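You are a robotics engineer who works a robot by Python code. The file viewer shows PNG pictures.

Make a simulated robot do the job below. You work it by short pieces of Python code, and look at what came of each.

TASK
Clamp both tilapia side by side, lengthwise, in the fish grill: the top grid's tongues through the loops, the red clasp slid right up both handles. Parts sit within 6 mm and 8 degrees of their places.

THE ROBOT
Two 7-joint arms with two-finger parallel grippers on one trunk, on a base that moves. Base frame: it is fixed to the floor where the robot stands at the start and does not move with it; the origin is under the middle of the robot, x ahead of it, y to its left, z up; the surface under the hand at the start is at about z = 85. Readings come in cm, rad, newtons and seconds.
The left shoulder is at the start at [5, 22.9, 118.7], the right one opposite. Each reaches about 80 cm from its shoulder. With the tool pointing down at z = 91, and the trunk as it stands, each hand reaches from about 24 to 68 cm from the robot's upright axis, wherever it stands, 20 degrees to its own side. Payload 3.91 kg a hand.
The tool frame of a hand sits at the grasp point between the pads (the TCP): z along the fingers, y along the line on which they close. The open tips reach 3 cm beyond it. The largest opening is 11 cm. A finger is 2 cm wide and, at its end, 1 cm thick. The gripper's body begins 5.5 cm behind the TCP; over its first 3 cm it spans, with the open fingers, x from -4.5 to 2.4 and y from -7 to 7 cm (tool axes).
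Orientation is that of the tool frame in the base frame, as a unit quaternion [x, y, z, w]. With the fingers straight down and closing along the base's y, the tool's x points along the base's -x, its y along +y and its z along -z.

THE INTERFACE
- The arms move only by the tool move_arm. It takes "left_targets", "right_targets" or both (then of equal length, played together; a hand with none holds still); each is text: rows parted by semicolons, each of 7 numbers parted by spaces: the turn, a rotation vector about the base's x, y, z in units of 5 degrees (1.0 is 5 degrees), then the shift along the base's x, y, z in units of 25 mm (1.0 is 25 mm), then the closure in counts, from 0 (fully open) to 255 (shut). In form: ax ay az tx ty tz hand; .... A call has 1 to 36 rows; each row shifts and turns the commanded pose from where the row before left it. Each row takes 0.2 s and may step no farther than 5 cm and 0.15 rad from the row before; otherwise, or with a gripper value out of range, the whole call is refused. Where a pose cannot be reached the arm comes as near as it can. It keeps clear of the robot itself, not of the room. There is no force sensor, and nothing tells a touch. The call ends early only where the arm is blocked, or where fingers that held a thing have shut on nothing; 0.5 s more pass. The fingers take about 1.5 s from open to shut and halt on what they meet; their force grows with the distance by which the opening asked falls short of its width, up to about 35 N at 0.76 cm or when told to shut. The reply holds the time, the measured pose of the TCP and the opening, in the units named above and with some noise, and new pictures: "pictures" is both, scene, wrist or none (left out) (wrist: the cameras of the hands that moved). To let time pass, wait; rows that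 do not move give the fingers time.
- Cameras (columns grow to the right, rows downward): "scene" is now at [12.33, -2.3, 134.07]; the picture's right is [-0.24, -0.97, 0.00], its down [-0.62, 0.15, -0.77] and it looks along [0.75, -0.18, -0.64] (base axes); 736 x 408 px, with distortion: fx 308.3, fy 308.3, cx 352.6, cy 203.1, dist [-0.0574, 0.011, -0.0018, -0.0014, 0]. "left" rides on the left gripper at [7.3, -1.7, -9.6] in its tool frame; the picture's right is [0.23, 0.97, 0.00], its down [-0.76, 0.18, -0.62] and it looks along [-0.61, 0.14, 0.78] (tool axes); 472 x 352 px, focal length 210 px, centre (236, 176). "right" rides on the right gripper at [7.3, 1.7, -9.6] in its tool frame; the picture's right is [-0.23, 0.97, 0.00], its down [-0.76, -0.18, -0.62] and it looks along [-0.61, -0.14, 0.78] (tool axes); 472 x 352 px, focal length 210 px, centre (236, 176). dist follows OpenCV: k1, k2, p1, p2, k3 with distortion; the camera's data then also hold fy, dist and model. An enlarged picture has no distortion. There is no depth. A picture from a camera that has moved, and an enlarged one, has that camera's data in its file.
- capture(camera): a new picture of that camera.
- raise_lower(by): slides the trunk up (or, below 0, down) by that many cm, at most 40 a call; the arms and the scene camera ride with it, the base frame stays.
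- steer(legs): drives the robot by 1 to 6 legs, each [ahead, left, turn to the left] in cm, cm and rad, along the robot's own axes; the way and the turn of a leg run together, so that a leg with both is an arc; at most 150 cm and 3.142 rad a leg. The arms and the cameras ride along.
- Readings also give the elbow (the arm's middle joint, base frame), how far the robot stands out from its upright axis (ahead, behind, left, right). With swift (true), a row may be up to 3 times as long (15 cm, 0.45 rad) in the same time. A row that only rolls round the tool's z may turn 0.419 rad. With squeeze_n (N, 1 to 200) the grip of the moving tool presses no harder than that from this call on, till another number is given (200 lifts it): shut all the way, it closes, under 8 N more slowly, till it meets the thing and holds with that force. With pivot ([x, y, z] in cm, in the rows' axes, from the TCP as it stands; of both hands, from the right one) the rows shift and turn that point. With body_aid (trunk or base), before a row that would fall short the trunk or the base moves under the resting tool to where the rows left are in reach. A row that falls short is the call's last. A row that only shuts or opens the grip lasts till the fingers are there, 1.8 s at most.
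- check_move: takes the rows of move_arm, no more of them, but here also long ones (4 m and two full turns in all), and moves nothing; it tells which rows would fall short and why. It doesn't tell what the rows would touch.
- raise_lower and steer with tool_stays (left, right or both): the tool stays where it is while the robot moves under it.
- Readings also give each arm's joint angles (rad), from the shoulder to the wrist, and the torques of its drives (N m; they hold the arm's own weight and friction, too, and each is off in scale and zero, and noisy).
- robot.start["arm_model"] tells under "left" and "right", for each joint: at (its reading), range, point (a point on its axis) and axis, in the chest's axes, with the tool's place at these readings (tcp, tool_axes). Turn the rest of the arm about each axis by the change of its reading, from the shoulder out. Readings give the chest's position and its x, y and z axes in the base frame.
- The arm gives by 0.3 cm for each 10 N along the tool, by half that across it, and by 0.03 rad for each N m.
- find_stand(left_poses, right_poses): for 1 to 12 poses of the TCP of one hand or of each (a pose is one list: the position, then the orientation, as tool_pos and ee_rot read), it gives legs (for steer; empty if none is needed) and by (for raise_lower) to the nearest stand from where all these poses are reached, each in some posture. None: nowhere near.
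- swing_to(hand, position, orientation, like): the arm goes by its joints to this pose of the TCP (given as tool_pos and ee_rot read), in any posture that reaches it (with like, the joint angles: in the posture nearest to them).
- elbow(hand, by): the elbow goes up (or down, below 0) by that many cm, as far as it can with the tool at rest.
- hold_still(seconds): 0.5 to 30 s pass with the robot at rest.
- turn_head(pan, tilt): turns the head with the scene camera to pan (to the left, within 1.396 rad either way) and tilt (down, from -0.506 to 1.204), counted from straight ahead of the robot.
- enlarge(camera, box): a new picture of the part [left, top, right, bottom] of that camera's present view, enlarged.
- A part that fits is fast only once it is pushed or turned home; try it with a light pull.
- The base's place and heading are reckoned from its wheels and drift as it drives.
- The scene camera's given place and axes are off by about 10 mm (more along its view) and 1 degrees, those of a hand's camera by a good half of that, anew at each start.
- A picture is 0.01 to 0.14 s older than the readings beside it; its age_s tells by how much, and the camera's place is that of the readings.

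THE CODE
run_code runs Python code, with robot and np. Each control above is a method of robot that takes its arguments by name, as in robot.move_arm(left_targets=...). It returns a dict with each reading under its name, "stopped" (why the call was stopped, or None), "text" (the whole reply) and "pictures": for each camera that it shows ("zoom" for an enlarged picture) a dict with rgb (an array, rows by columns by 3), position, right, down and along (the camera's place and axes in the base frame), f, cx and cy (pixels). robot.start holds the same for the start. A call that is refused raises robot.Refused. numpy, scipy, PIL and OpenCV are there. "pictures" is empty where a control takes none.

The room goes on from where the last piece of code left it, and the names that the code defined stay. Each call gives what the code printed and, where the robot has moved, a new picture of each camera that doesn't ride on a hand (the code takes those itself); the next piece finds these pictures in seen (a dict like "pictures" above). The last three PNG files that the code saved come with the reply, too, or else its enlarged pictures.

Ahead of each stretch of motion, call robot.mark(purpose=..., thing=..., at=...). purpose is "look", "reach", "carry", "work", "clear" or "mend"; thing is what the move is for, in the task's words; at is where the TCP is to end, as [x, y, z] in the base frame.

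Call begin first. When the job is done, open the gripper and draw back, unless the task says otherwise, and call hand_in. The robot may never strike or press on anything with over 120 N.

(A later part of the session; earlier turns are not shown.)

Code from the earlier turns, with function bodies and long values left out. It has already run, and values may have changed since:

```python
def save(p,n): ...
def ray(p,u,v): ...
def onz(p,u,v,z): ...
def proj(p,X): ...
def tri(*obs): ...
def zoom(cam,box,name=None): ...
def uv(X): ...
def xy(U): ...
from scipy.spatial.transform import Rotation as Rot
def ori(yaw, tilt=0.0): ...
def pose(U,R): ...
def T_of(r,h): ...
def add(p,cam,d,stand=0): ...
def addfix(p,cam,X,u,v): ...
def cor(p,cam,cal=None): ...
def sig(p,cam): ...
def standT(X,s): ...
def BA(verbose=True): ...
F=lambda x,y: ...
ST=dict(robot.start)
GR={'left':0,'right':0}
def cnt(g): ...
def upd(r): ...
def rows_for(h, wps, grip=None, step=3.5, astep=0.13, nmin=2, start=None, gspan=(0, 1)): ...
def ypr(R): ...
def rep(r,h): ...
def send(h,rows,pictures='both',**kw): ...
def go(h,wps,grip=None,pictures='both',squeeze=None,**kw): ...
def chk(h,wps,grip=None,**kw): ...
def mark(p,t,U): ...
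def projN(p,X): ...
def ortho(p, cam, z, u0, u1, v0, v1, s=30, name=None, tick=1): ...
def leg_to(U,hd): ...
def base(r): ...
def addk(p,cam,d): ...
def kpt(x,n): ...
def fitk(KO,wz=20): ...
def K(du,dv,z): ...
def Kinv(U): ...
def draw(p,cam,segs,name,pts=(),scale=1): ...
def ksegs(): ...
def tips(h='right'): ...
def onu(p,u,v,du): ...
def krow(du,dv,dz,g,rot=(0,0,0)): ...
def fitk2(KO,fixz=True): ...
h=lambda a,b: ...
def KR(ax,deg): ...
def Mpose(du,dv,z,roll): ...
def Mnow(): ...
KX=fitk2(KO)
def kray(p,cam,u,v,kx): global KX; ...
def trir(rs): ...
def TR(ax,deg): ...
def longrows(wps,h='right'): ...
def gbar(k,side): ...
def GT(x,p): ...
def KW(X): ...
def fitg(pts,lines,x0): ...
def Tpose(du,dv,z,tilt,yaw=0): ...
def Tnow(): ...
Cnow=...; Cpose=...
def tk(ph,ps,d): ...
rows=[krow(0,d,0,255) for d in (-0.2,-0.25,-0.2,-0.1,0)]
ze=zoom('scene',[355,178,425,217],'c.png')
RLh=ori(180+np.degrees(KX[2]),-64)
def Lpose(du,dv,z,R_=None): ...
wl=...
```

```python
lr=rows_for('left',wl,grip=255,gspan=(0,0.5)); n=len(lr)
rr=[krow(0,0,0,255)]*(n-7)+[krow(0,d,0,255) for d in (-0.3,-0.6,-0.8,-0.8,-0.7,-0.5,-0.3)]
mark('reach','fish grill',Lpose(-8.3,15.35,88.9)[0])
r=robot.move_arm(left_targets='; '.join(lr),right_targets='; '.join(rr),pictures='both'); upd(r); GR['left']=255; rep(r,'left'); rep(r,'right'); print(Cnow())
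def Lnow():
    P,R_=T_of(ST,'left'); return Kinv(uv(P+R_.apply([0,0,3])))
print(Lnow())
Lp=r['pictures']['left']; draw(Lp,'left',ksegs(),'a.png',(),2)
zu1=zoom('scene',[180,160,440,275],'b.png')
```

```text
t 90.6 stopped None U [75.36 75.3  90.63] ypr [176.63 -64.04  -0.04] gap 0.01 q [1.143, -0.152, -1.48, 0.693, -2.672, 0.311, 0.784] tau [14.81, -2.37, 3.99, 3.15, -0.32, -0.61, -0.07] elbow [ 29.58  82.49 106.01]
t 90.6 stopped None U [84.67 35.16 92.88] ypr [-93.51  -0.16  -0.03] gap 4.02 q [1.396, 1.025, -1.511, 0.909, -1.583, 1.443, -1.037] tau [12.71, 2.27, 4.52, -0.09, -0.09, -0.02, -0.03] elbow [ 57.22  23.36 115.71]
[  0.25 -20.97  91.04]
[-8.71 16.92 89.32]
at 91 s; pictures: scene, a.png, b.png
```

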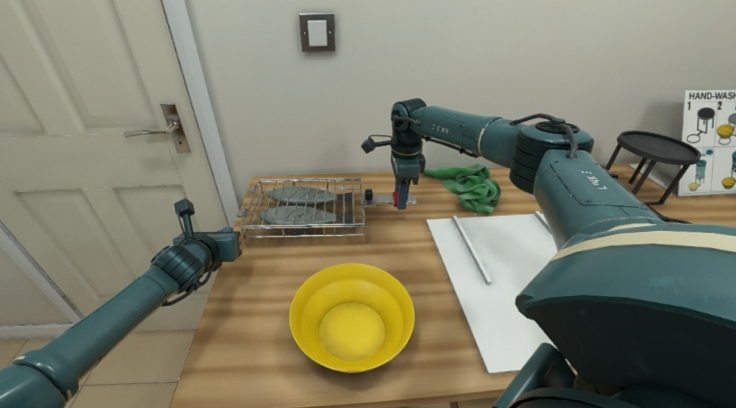

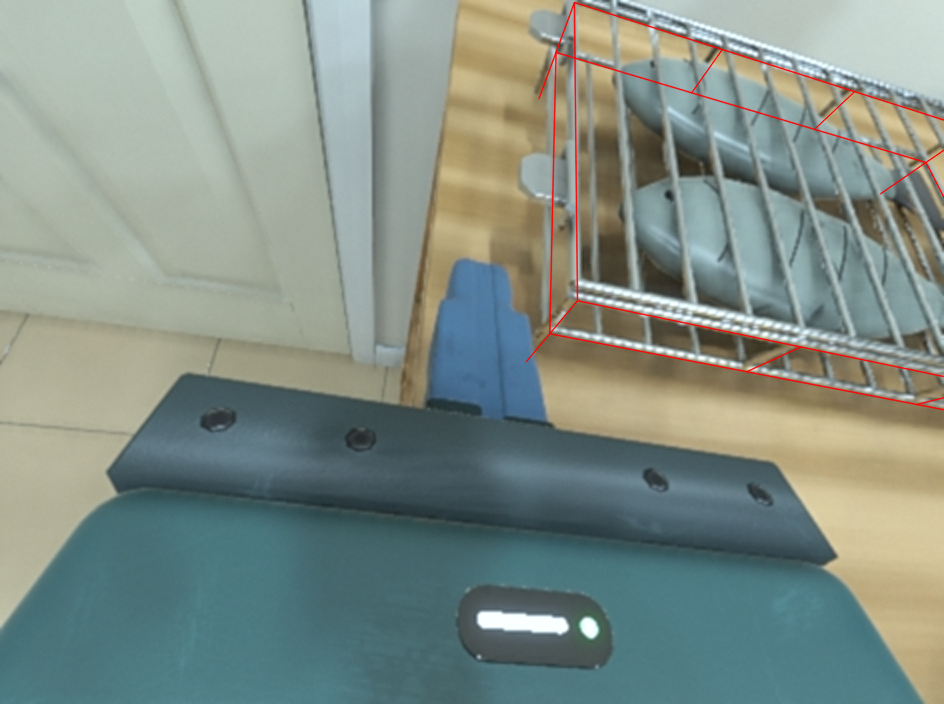

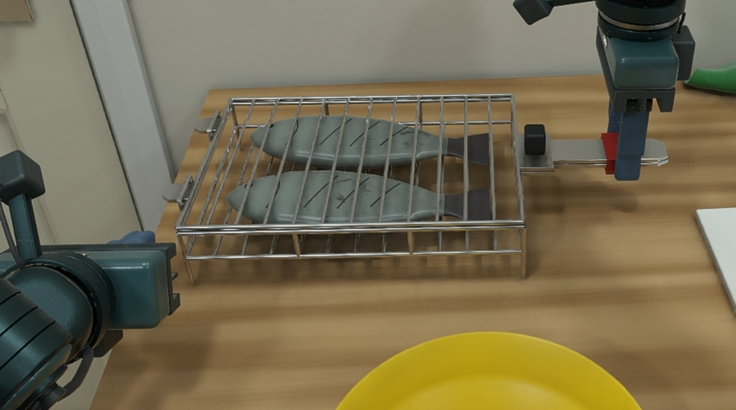

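```python
mark('work','red clasp',Cpose(0.2,-16.4,91.1,0)[0])
lr=[krow(0.15,-0.3,-0.2,255),krow(0.25,-0.5,-0.3,255),krow(0.2,-0.5,-0.2,255),krow(0.05,-0.3,-0.05,255),krow(0,-0.15,0,255)]+[krow(0,0,0,255)]*4
rr=[krow(-0.01,d,0.005,255) for d in (0.3,0.6,0.8,0.8,0.8,0.6,0.5,0.3,0.15)]
r=robot.move_arm(left_targets='; '.join(lr),right_targets='; '.join(rr),pictures='both'); upd(r); rep(r,'left'); rep(r,'right'); print(Cnow(),Lnow())
zL=zoom('left',[190,60,370,194],'a.png')
zc4=zoom('right',[150,40,330,174],'b.png')
ze=zoom('scene',[355,178,425,217],'c.png')
```

```text
t 92.8 stopped None U [75.66 73.49 89.87] ypr [176.53 -63.97  -0.23] gap 0.01 q [1.126, -0.222, -1.468, 0.609, -2.705, 0.293, 0.787] tau [13.95, -2.78, 4.08, 2.94, -0.38, -0.59, -0.02] elbow [ 30.42  80.44 106.17]
t 92.8 stopped None U [84.84 39.89 92.84] ypr [-93.51  -0.     0.  ] gap 4.02 q [1.408, 0.927, -1.511, 0.88, -1.602, 1.454, -0.967] tau [13.99, -0.57, 5.18, 0.51, 0.48, -0.37, 0.02] elbow [ 58.29  26.36 115.62]
[  0.13 -16.24  90.99] [-8.3  15.14 88.55]
at 93 s; pictures: scene, a.png, b.png, c.png
```

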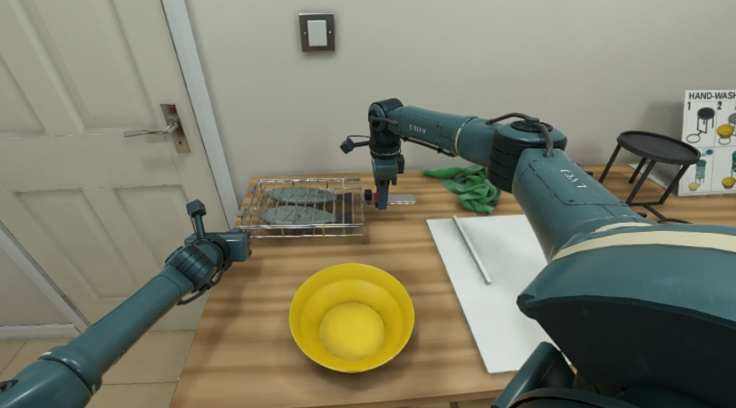

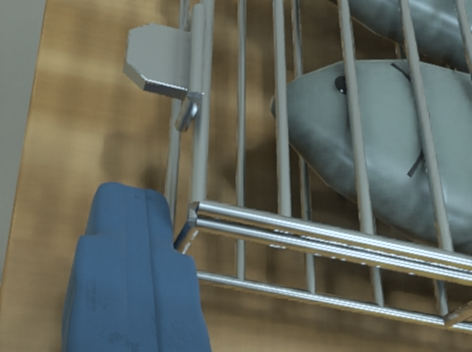

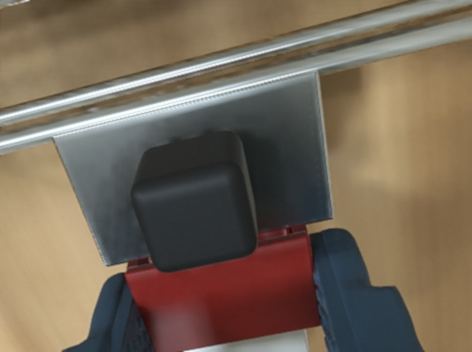

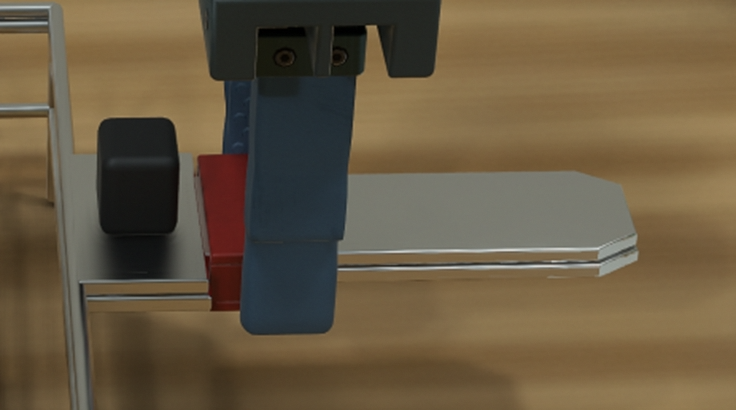

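```python
def both(dl,dr,pictures='none'):
    r=robot.move_arm(left_targets='; '.join(krow(0,d,0,255) for d in dl),right_targets='; '.join(krow(0,d,0,255) for d in dr),pictures=pictures); upd(r); rep(r,'left'); rep(r,'right')
    t=np.array(r['right_joint torques']); F=np.hypot(t[4]+0.08,t[5]+0.03)/0.21; print(Cnow(),Lnow(),'F~',round(F,1)); return F
F=both([-0.12,-0.12,-0.1,0],[0.15,0.15,0.1,0])
if F<14: F=both([-0.1,-0.1,0,0],[0.1,0.1,0.1,0])
zL=zoom('left',[190,60,370,194],'a.png')
zc4=zoom('right',[150,40,330,174],'b.png')
ze=zoom('scene',[355,178,425,217],'c.png')
```

```text
t 93.7 stopped None U [75.79 73.35 89.82] ypr [176.41 -64.1   -0.6 ] gap 0.01 q [1.122, -0.227, -1.459, 0.609, -2.726, 0.302, 0.798] tau [12.87, -6.49, 3.72, 4.69, -0.21, -1.05, 0.0] elbow [ 30.29  79.82 106.  ]
t 93.7 stopped None U [84.92 39.89 92.96] ypr [-93.51   0.28  -0.19] gap 4.02 q [1.408, 0.916, -1.513, 0.867, -1.604, 1.459, -0.969] tau [14.52, -2.55, 5.51, 1.9, 0.97, -1.0, 0.15] elbow [ 58.19  26.67 115.56]
[  0.21 -16.24  91.1 ] [-8.16 15.02 88.51] F~ 6.8
t 94.6 stopped None U [75.78 73.33 89.82] ypr [176.61 -64.02  -0.74] gap 0.01 q [1.119, -0.225, -1.45, 0.614, -2.744, 0.309, 0.805] tau [12.46, -8.0, 3.47, 6.17, -0.1, -1.42, -0.01] elbow [ 30.33  80.1  106.17]
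t 94.6 stopped None U [84.91 39.91 92.96] ypr [-93.51   0.51  -0.07] gap 4.02 q [1.41, 0.918, -1.513, 0.871, -1.607, 1.459, -0.963] tau [14.71, -4.36, 5.87, 2.67, 1.58, -0.97, 0.15] elbow [ 58.19  26.67 115.56]
[  0.21 -16.23  91.1 ] [-8.17 15.01 88.51] F~ 9.1
at 95 s; pictures: scene, a.png, b.png, c.png
```

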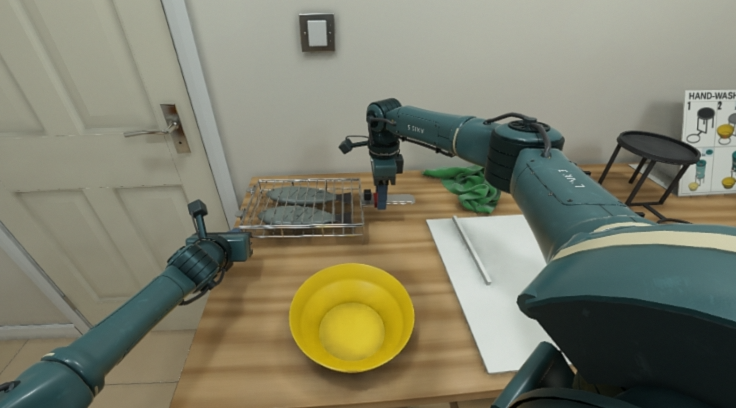

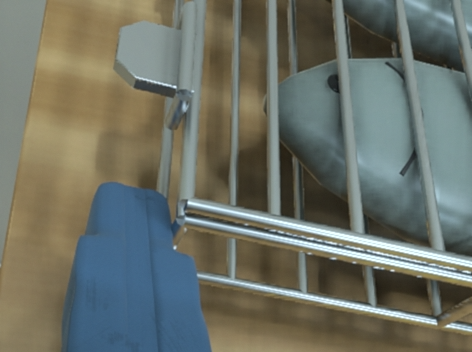

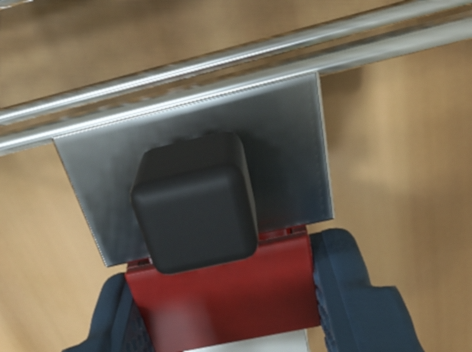

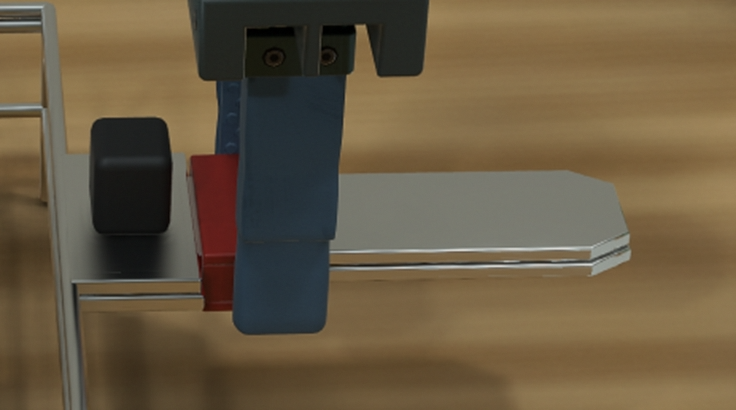

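```python
F=both([-0.2,-0.2,-0.2,0,0,0],[0.25,0.25,0.25,0,0,0])
zL=zoom('left',[190,60,370,194],'a.png')
zc4=zoom('right',[150,40,330,174],'b.png')
ze=zoom('scene',[355,178,425,217],'c.png')
```

```text
t 95.9 stopped None U [75.51 73.3  89.82] ypr [176.43 -63.72  -1.75] gap 0.01 q [1.112, -0.225, -1.436, 0.625, -2.78, 0.33, 0.824] tau [11.01, -13.95, 2.67, 10.02, 0.3, -2.64, -0.02] elbow [ 30.34  80.41 105.68]
t 95.9 stopped None U [84.93 40.32 93.01] ypr [-93.76   1.27   0.24] gap 4.02 q [1.414, 0.897, -1.518, 0.85, -1.62, 1.463, -0.962] tau [15.72, -10.36, 7.39, 6.13, 3.64, -1.62, 0.25] elbow [ 58.61  27.11 115.66]
[  0.22 -15.85  91.13] [-8.45 15.02 88.49] F~ 19.3
at 96 s; pictures: scene, a.png, b.png, c.png
```

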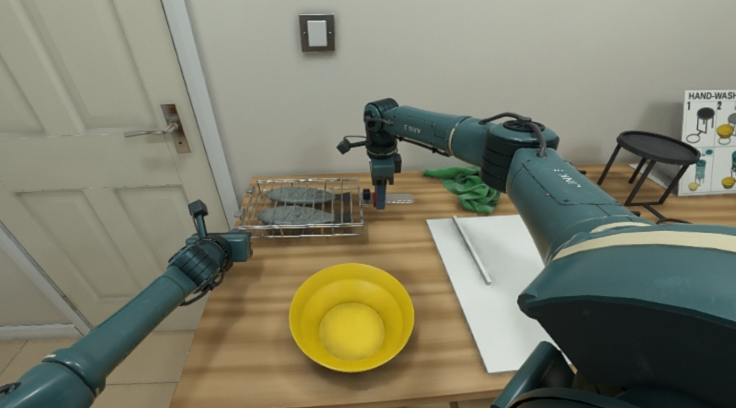

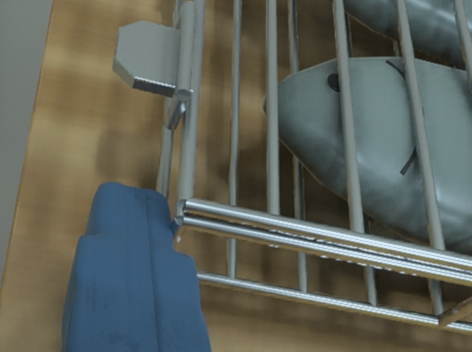

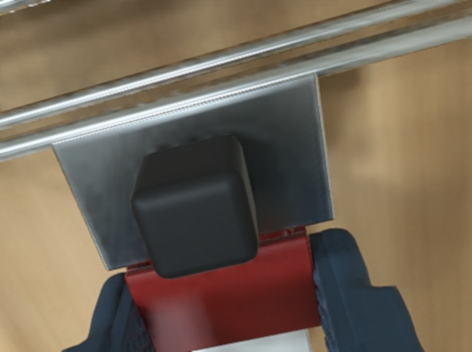

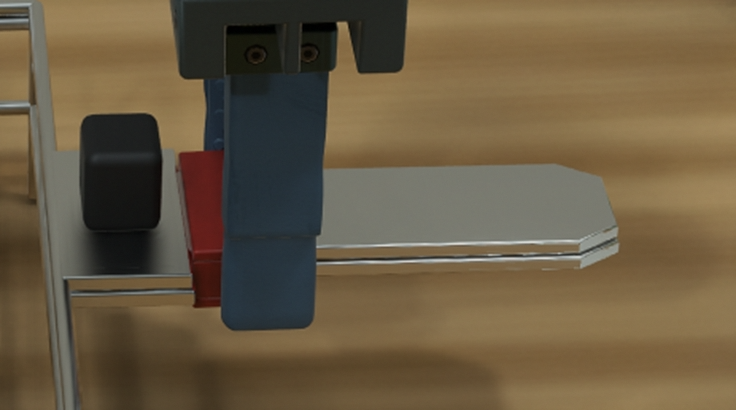

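```python
F=both([0.4,0.4,0.3,0.2],[-0.4,-0.4,-0.3,-0.15])
ze2=zoom('scene',[355,178,425,217],'a.png')
r=send('right',[krow(0,d,0,255) for d in (-0.15,-0.15,-0.15,-0.1,0)]); print(Cnow())
zc4=zoom('right',[150,40,330,174],'b.png')
ze=zoom('scene',[355,178,425,217],'c.png')
```

```text
t 96.9 stopped None U [75.64 73.54 89.87] ypr [176.61 -63.96  -0.32] gap 0.01 q [1.122, -0.222, -1.457, 0.614, -2.712, 0.298, 0.784] tau [14.44, -3.17, 3.5, 3.39, -0.22, -0.85, -0.11] elbow [ 30.14  80.53 105.88]
t 96.9 stopped None U [84.86 40.1  92.96] ypr [-93.44  -0.09   0.06] gap 4.02 q [1.407, 0.92, -1.508, 0.874, -1.602, 1.452, -0.965] tau [13.16, 1.6, 4.7, 0.57, 0.4, 0.36, -0.01] elbow [ 58.31  26.29 115.43]
[  0.15 -16.03  91.11] [-8.33 15.2  88.55] F~ 2.9
t 98.0 stopped None U [84.77 39.47 92.94] ypr [-93.6   -0.25   0.03] gap 4.02 q [1.405, 0.937, -1.506, 0.887, -1.6, 1.45, -0.97] tau [12.36, 2.45, 4.3, 0.44, 0.14, 0.48, -0.06] elbow [ 58.22  25.8  115.56]
[  0.1  -16.66  91.1 ]
at 98 s; pictures: scene, a.png, b.png, c.png
```

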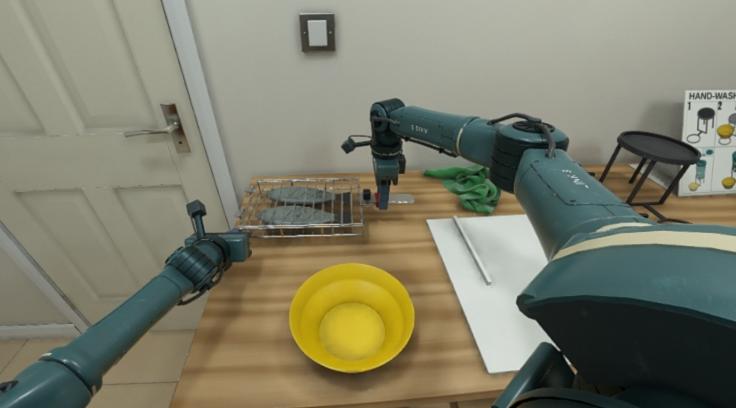

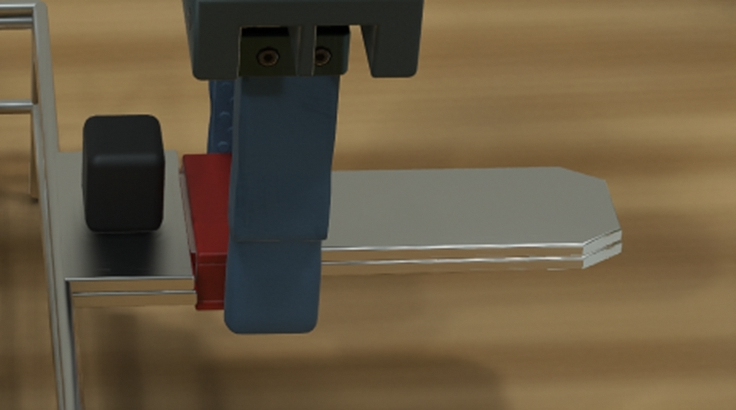

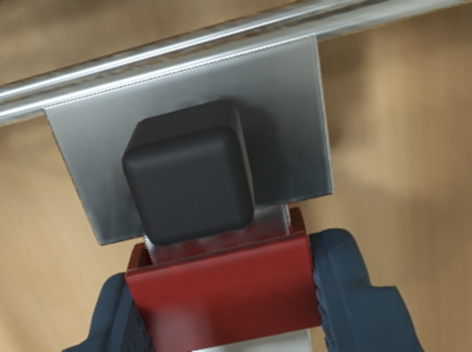

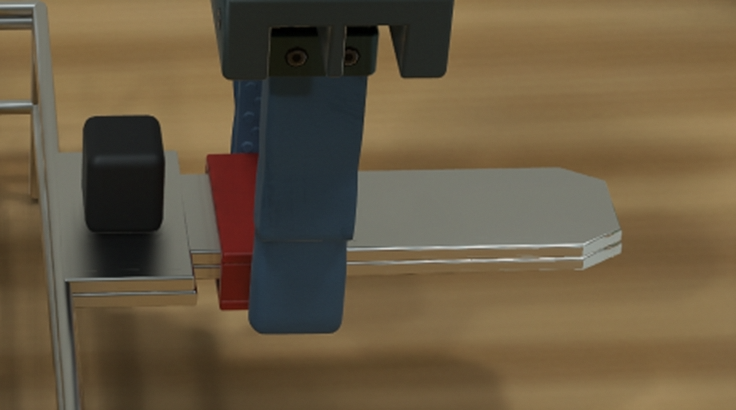

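```python
r=send('right',[krow(0.01,d,-0.015,255) for d in (0.25,0.25,0.15,0.1,0)],pictures='none'); print(Cnow())
ze=zoom('scene',[355,178,425,217],'a.png')
mark('clear','red clasp',K(-6,-23,104))
r=send('right',[krow(0,0,0,cnt(6.5))]); 
zc4=zoom('right',[150,40,330,174],'b.png')
ze=zoom('scene',[355,178,425,217],'c.png')
```

```text
t 99.2 stopped None U [84.88 40.05 92.91] ypr [-93.76   0.09  -0.06] gap 4.02 q [1.407, 0.915, -1.506, 0.867, -1.602, 1.457, -0.967] tau [14.4, -0.13, 5.07, 0.7, 0.39, -0.39, 0.03] elbow [ 58.3   26.45 115.42]
[  0.17 -16.08  91.06]
t 100.0 stopped None U [84.83 40.25 92.93] ypr [-93.51  -0.48  -0.09] gap 6.54 q [1.405, 0.915, -1.504, 0.867, -1.599, 1.452, -0.967] tau [13.44, 2.61, 4.3, 0.25, -0.04, 0.01, -0.04] elbow [ 58.18  26.63 115.15]
at 100 s; pictures: scene, a.png, b.png, c.png
```

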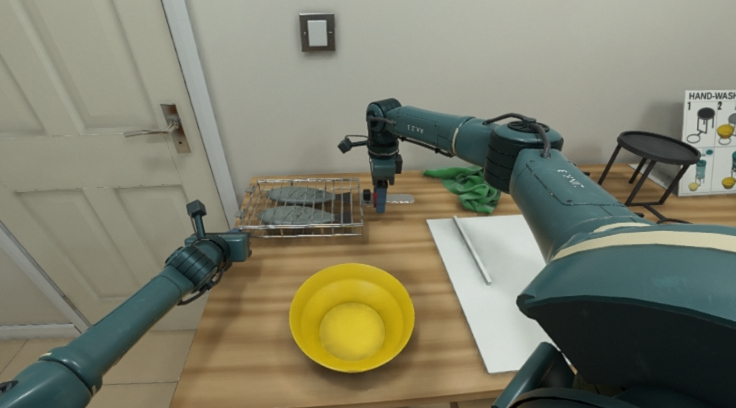

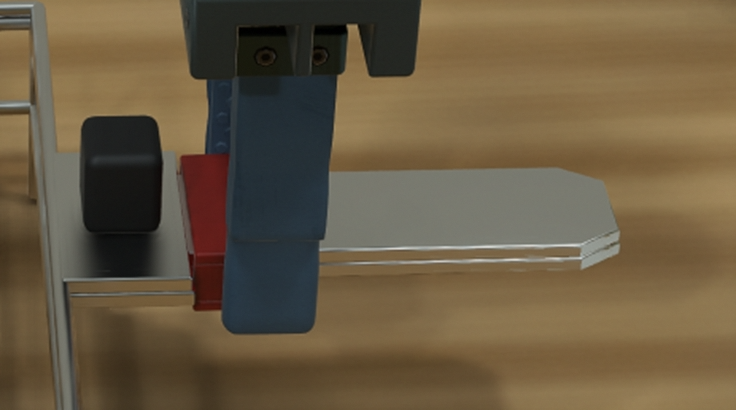

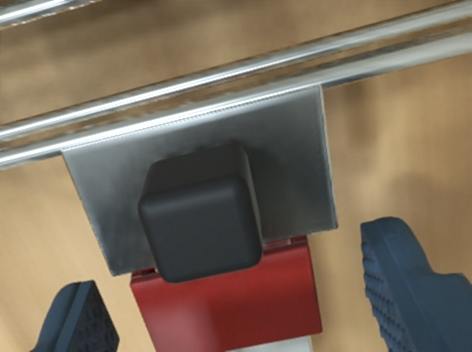

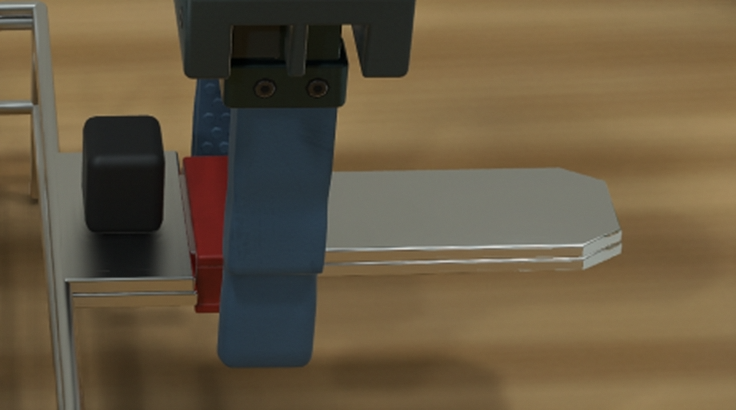

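```python
Ur=uv(ST['right_tool_pos']); Rr_=T_of(ST,'right')[1]; Ul=uv(ST['left_tool_pos']); Rl_=T_of(ST,'left')[1]
rr=rows_for('right',[(Ur+[0,0,6],Rr_),(Ur+[-12,-9,17],Rr_)],grip=0,step=3)
lr=rows_for('left',[(Ul+[-1,1.8,0.7],Rl_),(Ul+[-15,5,14],Rl_)],grip=0,step=3,gspan=(0.55,1))
n=max(len(rr),len(lr)); rr+=['0 0 0 0 0 0 0']*(n-len(rr)); lr+=['0 0 0 0 0 0 0']*(n-len(lr))
print(robot.check_move(left_targets='; '.join(lr),right_targets='; '.join(rr))['text'])
mark('clear','fish grill',Ur+[-12,-9,17])
r=robot.move_arm(left_targets='; '.join(lr),right_targets='; '.join(rr),pictures='both'); upd(r); GR.update(left=0,right=0); rep(r,'left'); rep(r,'right')
zf_1=zoom('scene',[226,170,349,247],'a.png')
zf_2=zoom('scene',[305,170,428,247],'b.png')
zf_3=zoom('left',[236,0,472,176],'c.png')
```

```text
every row is in reach
t 102.5 stopped None U [ 60.68  78.54 103.9 ] ypr [176.02 -63.73  -0.64] gap 11.02 q [1.246, 0.433, -1.382, 1.768, -2.66, 0.84, 0.927] tau [13.07, -0.36, 7.04, 1.87, -0.64, -0.48, -0.07] elbow [ 19.35  97.42 109.93]
t 102.5 stopped None U [ 72.92  31.34 109.91] ypr [-93.44  -0.48  -0.09] gap 11.0 q [1.723, 1.422, -1.421, 1.587, -1.536, 1.866, -0.749] tau [7.73, -2.28, 5.55, -0.33, 0.05, 0.12, -0.1] elbow [ 50.74  12.8  120.21]
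at 102 s; pictures: scene, a.png, b.png, c.png
```

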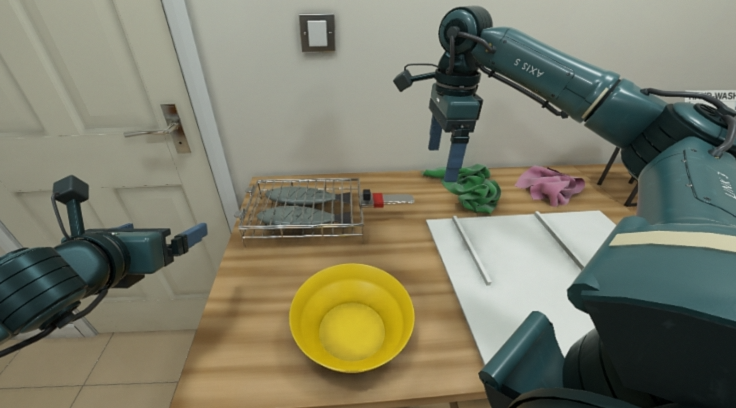

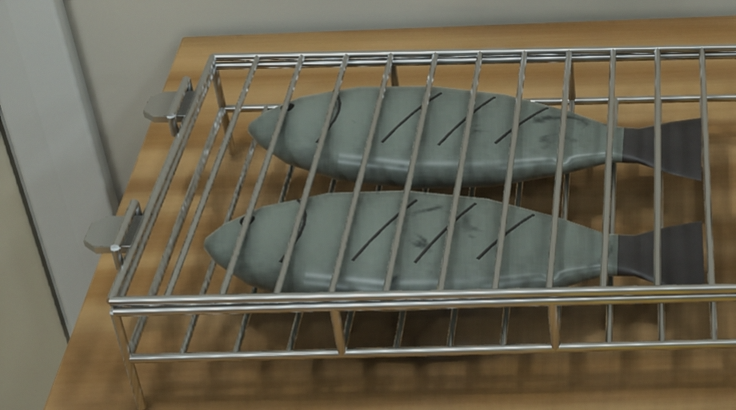

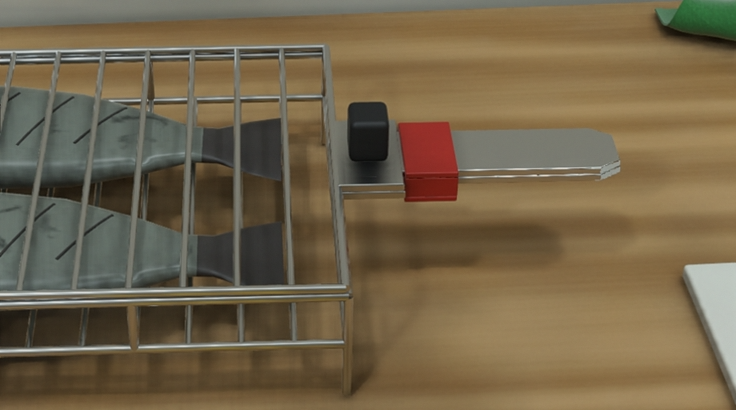

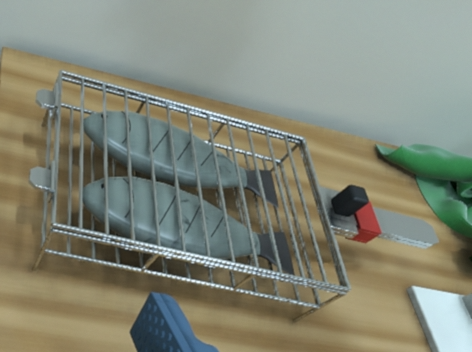

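```python
KO=[]
addk(zf_1,'scene',dict(ktNL=(115,309),ktFL=(215,65),kmNL=(128,358),kmFL=(223,109),kmNl=(342,352),kfFL=(232,153)))
addk(zf_2,'scene',dict(ktNR=(350,296),kmNR=(348,343),kfNR=(347,393),kmFR=(327,97)))
KX=fitk2(KO)
for nm,(no,t1,t2) in dict(far=((248,128),(701,118),(702,181)),near=((203,243),(702,223),(703,291))).items():
    a=Kinv(uv(onz(cor(zf_1,'scene'),*no,90.0))); b=np.mean([Kinv(uv(onz(cor(zf_1,'scene'),*t,88.0))) for t in (t1,t2)],0)
    print(nm,a,b,'centre',(a+b)/2,'angle',np.degrees(np.arctan2(a[0]-b[0],a[1]-b[1])))
```

```text
[85.81 58.34 -0.05 18.93 26.88 87.88 90.45 84.95] yaw -2.93117395250624 rms 0.7664343213132796 max 1.365839692164353
far [ 4.45 10.86 90.  ] [  4.72 -11.03  88.  ] centre [ 4.59 -0.08 89.  ] angle -0.7032722896751971
near [-4.46 11.07 90.  ] [ -3.72 -10.85  88.  ] centre [-4.09  0.11 89.  ] angle -1.9243252723479238
at 102 s; pictures: none, as the robot has not moved
```

Request:
hand_in()

```text
Handed in.
```

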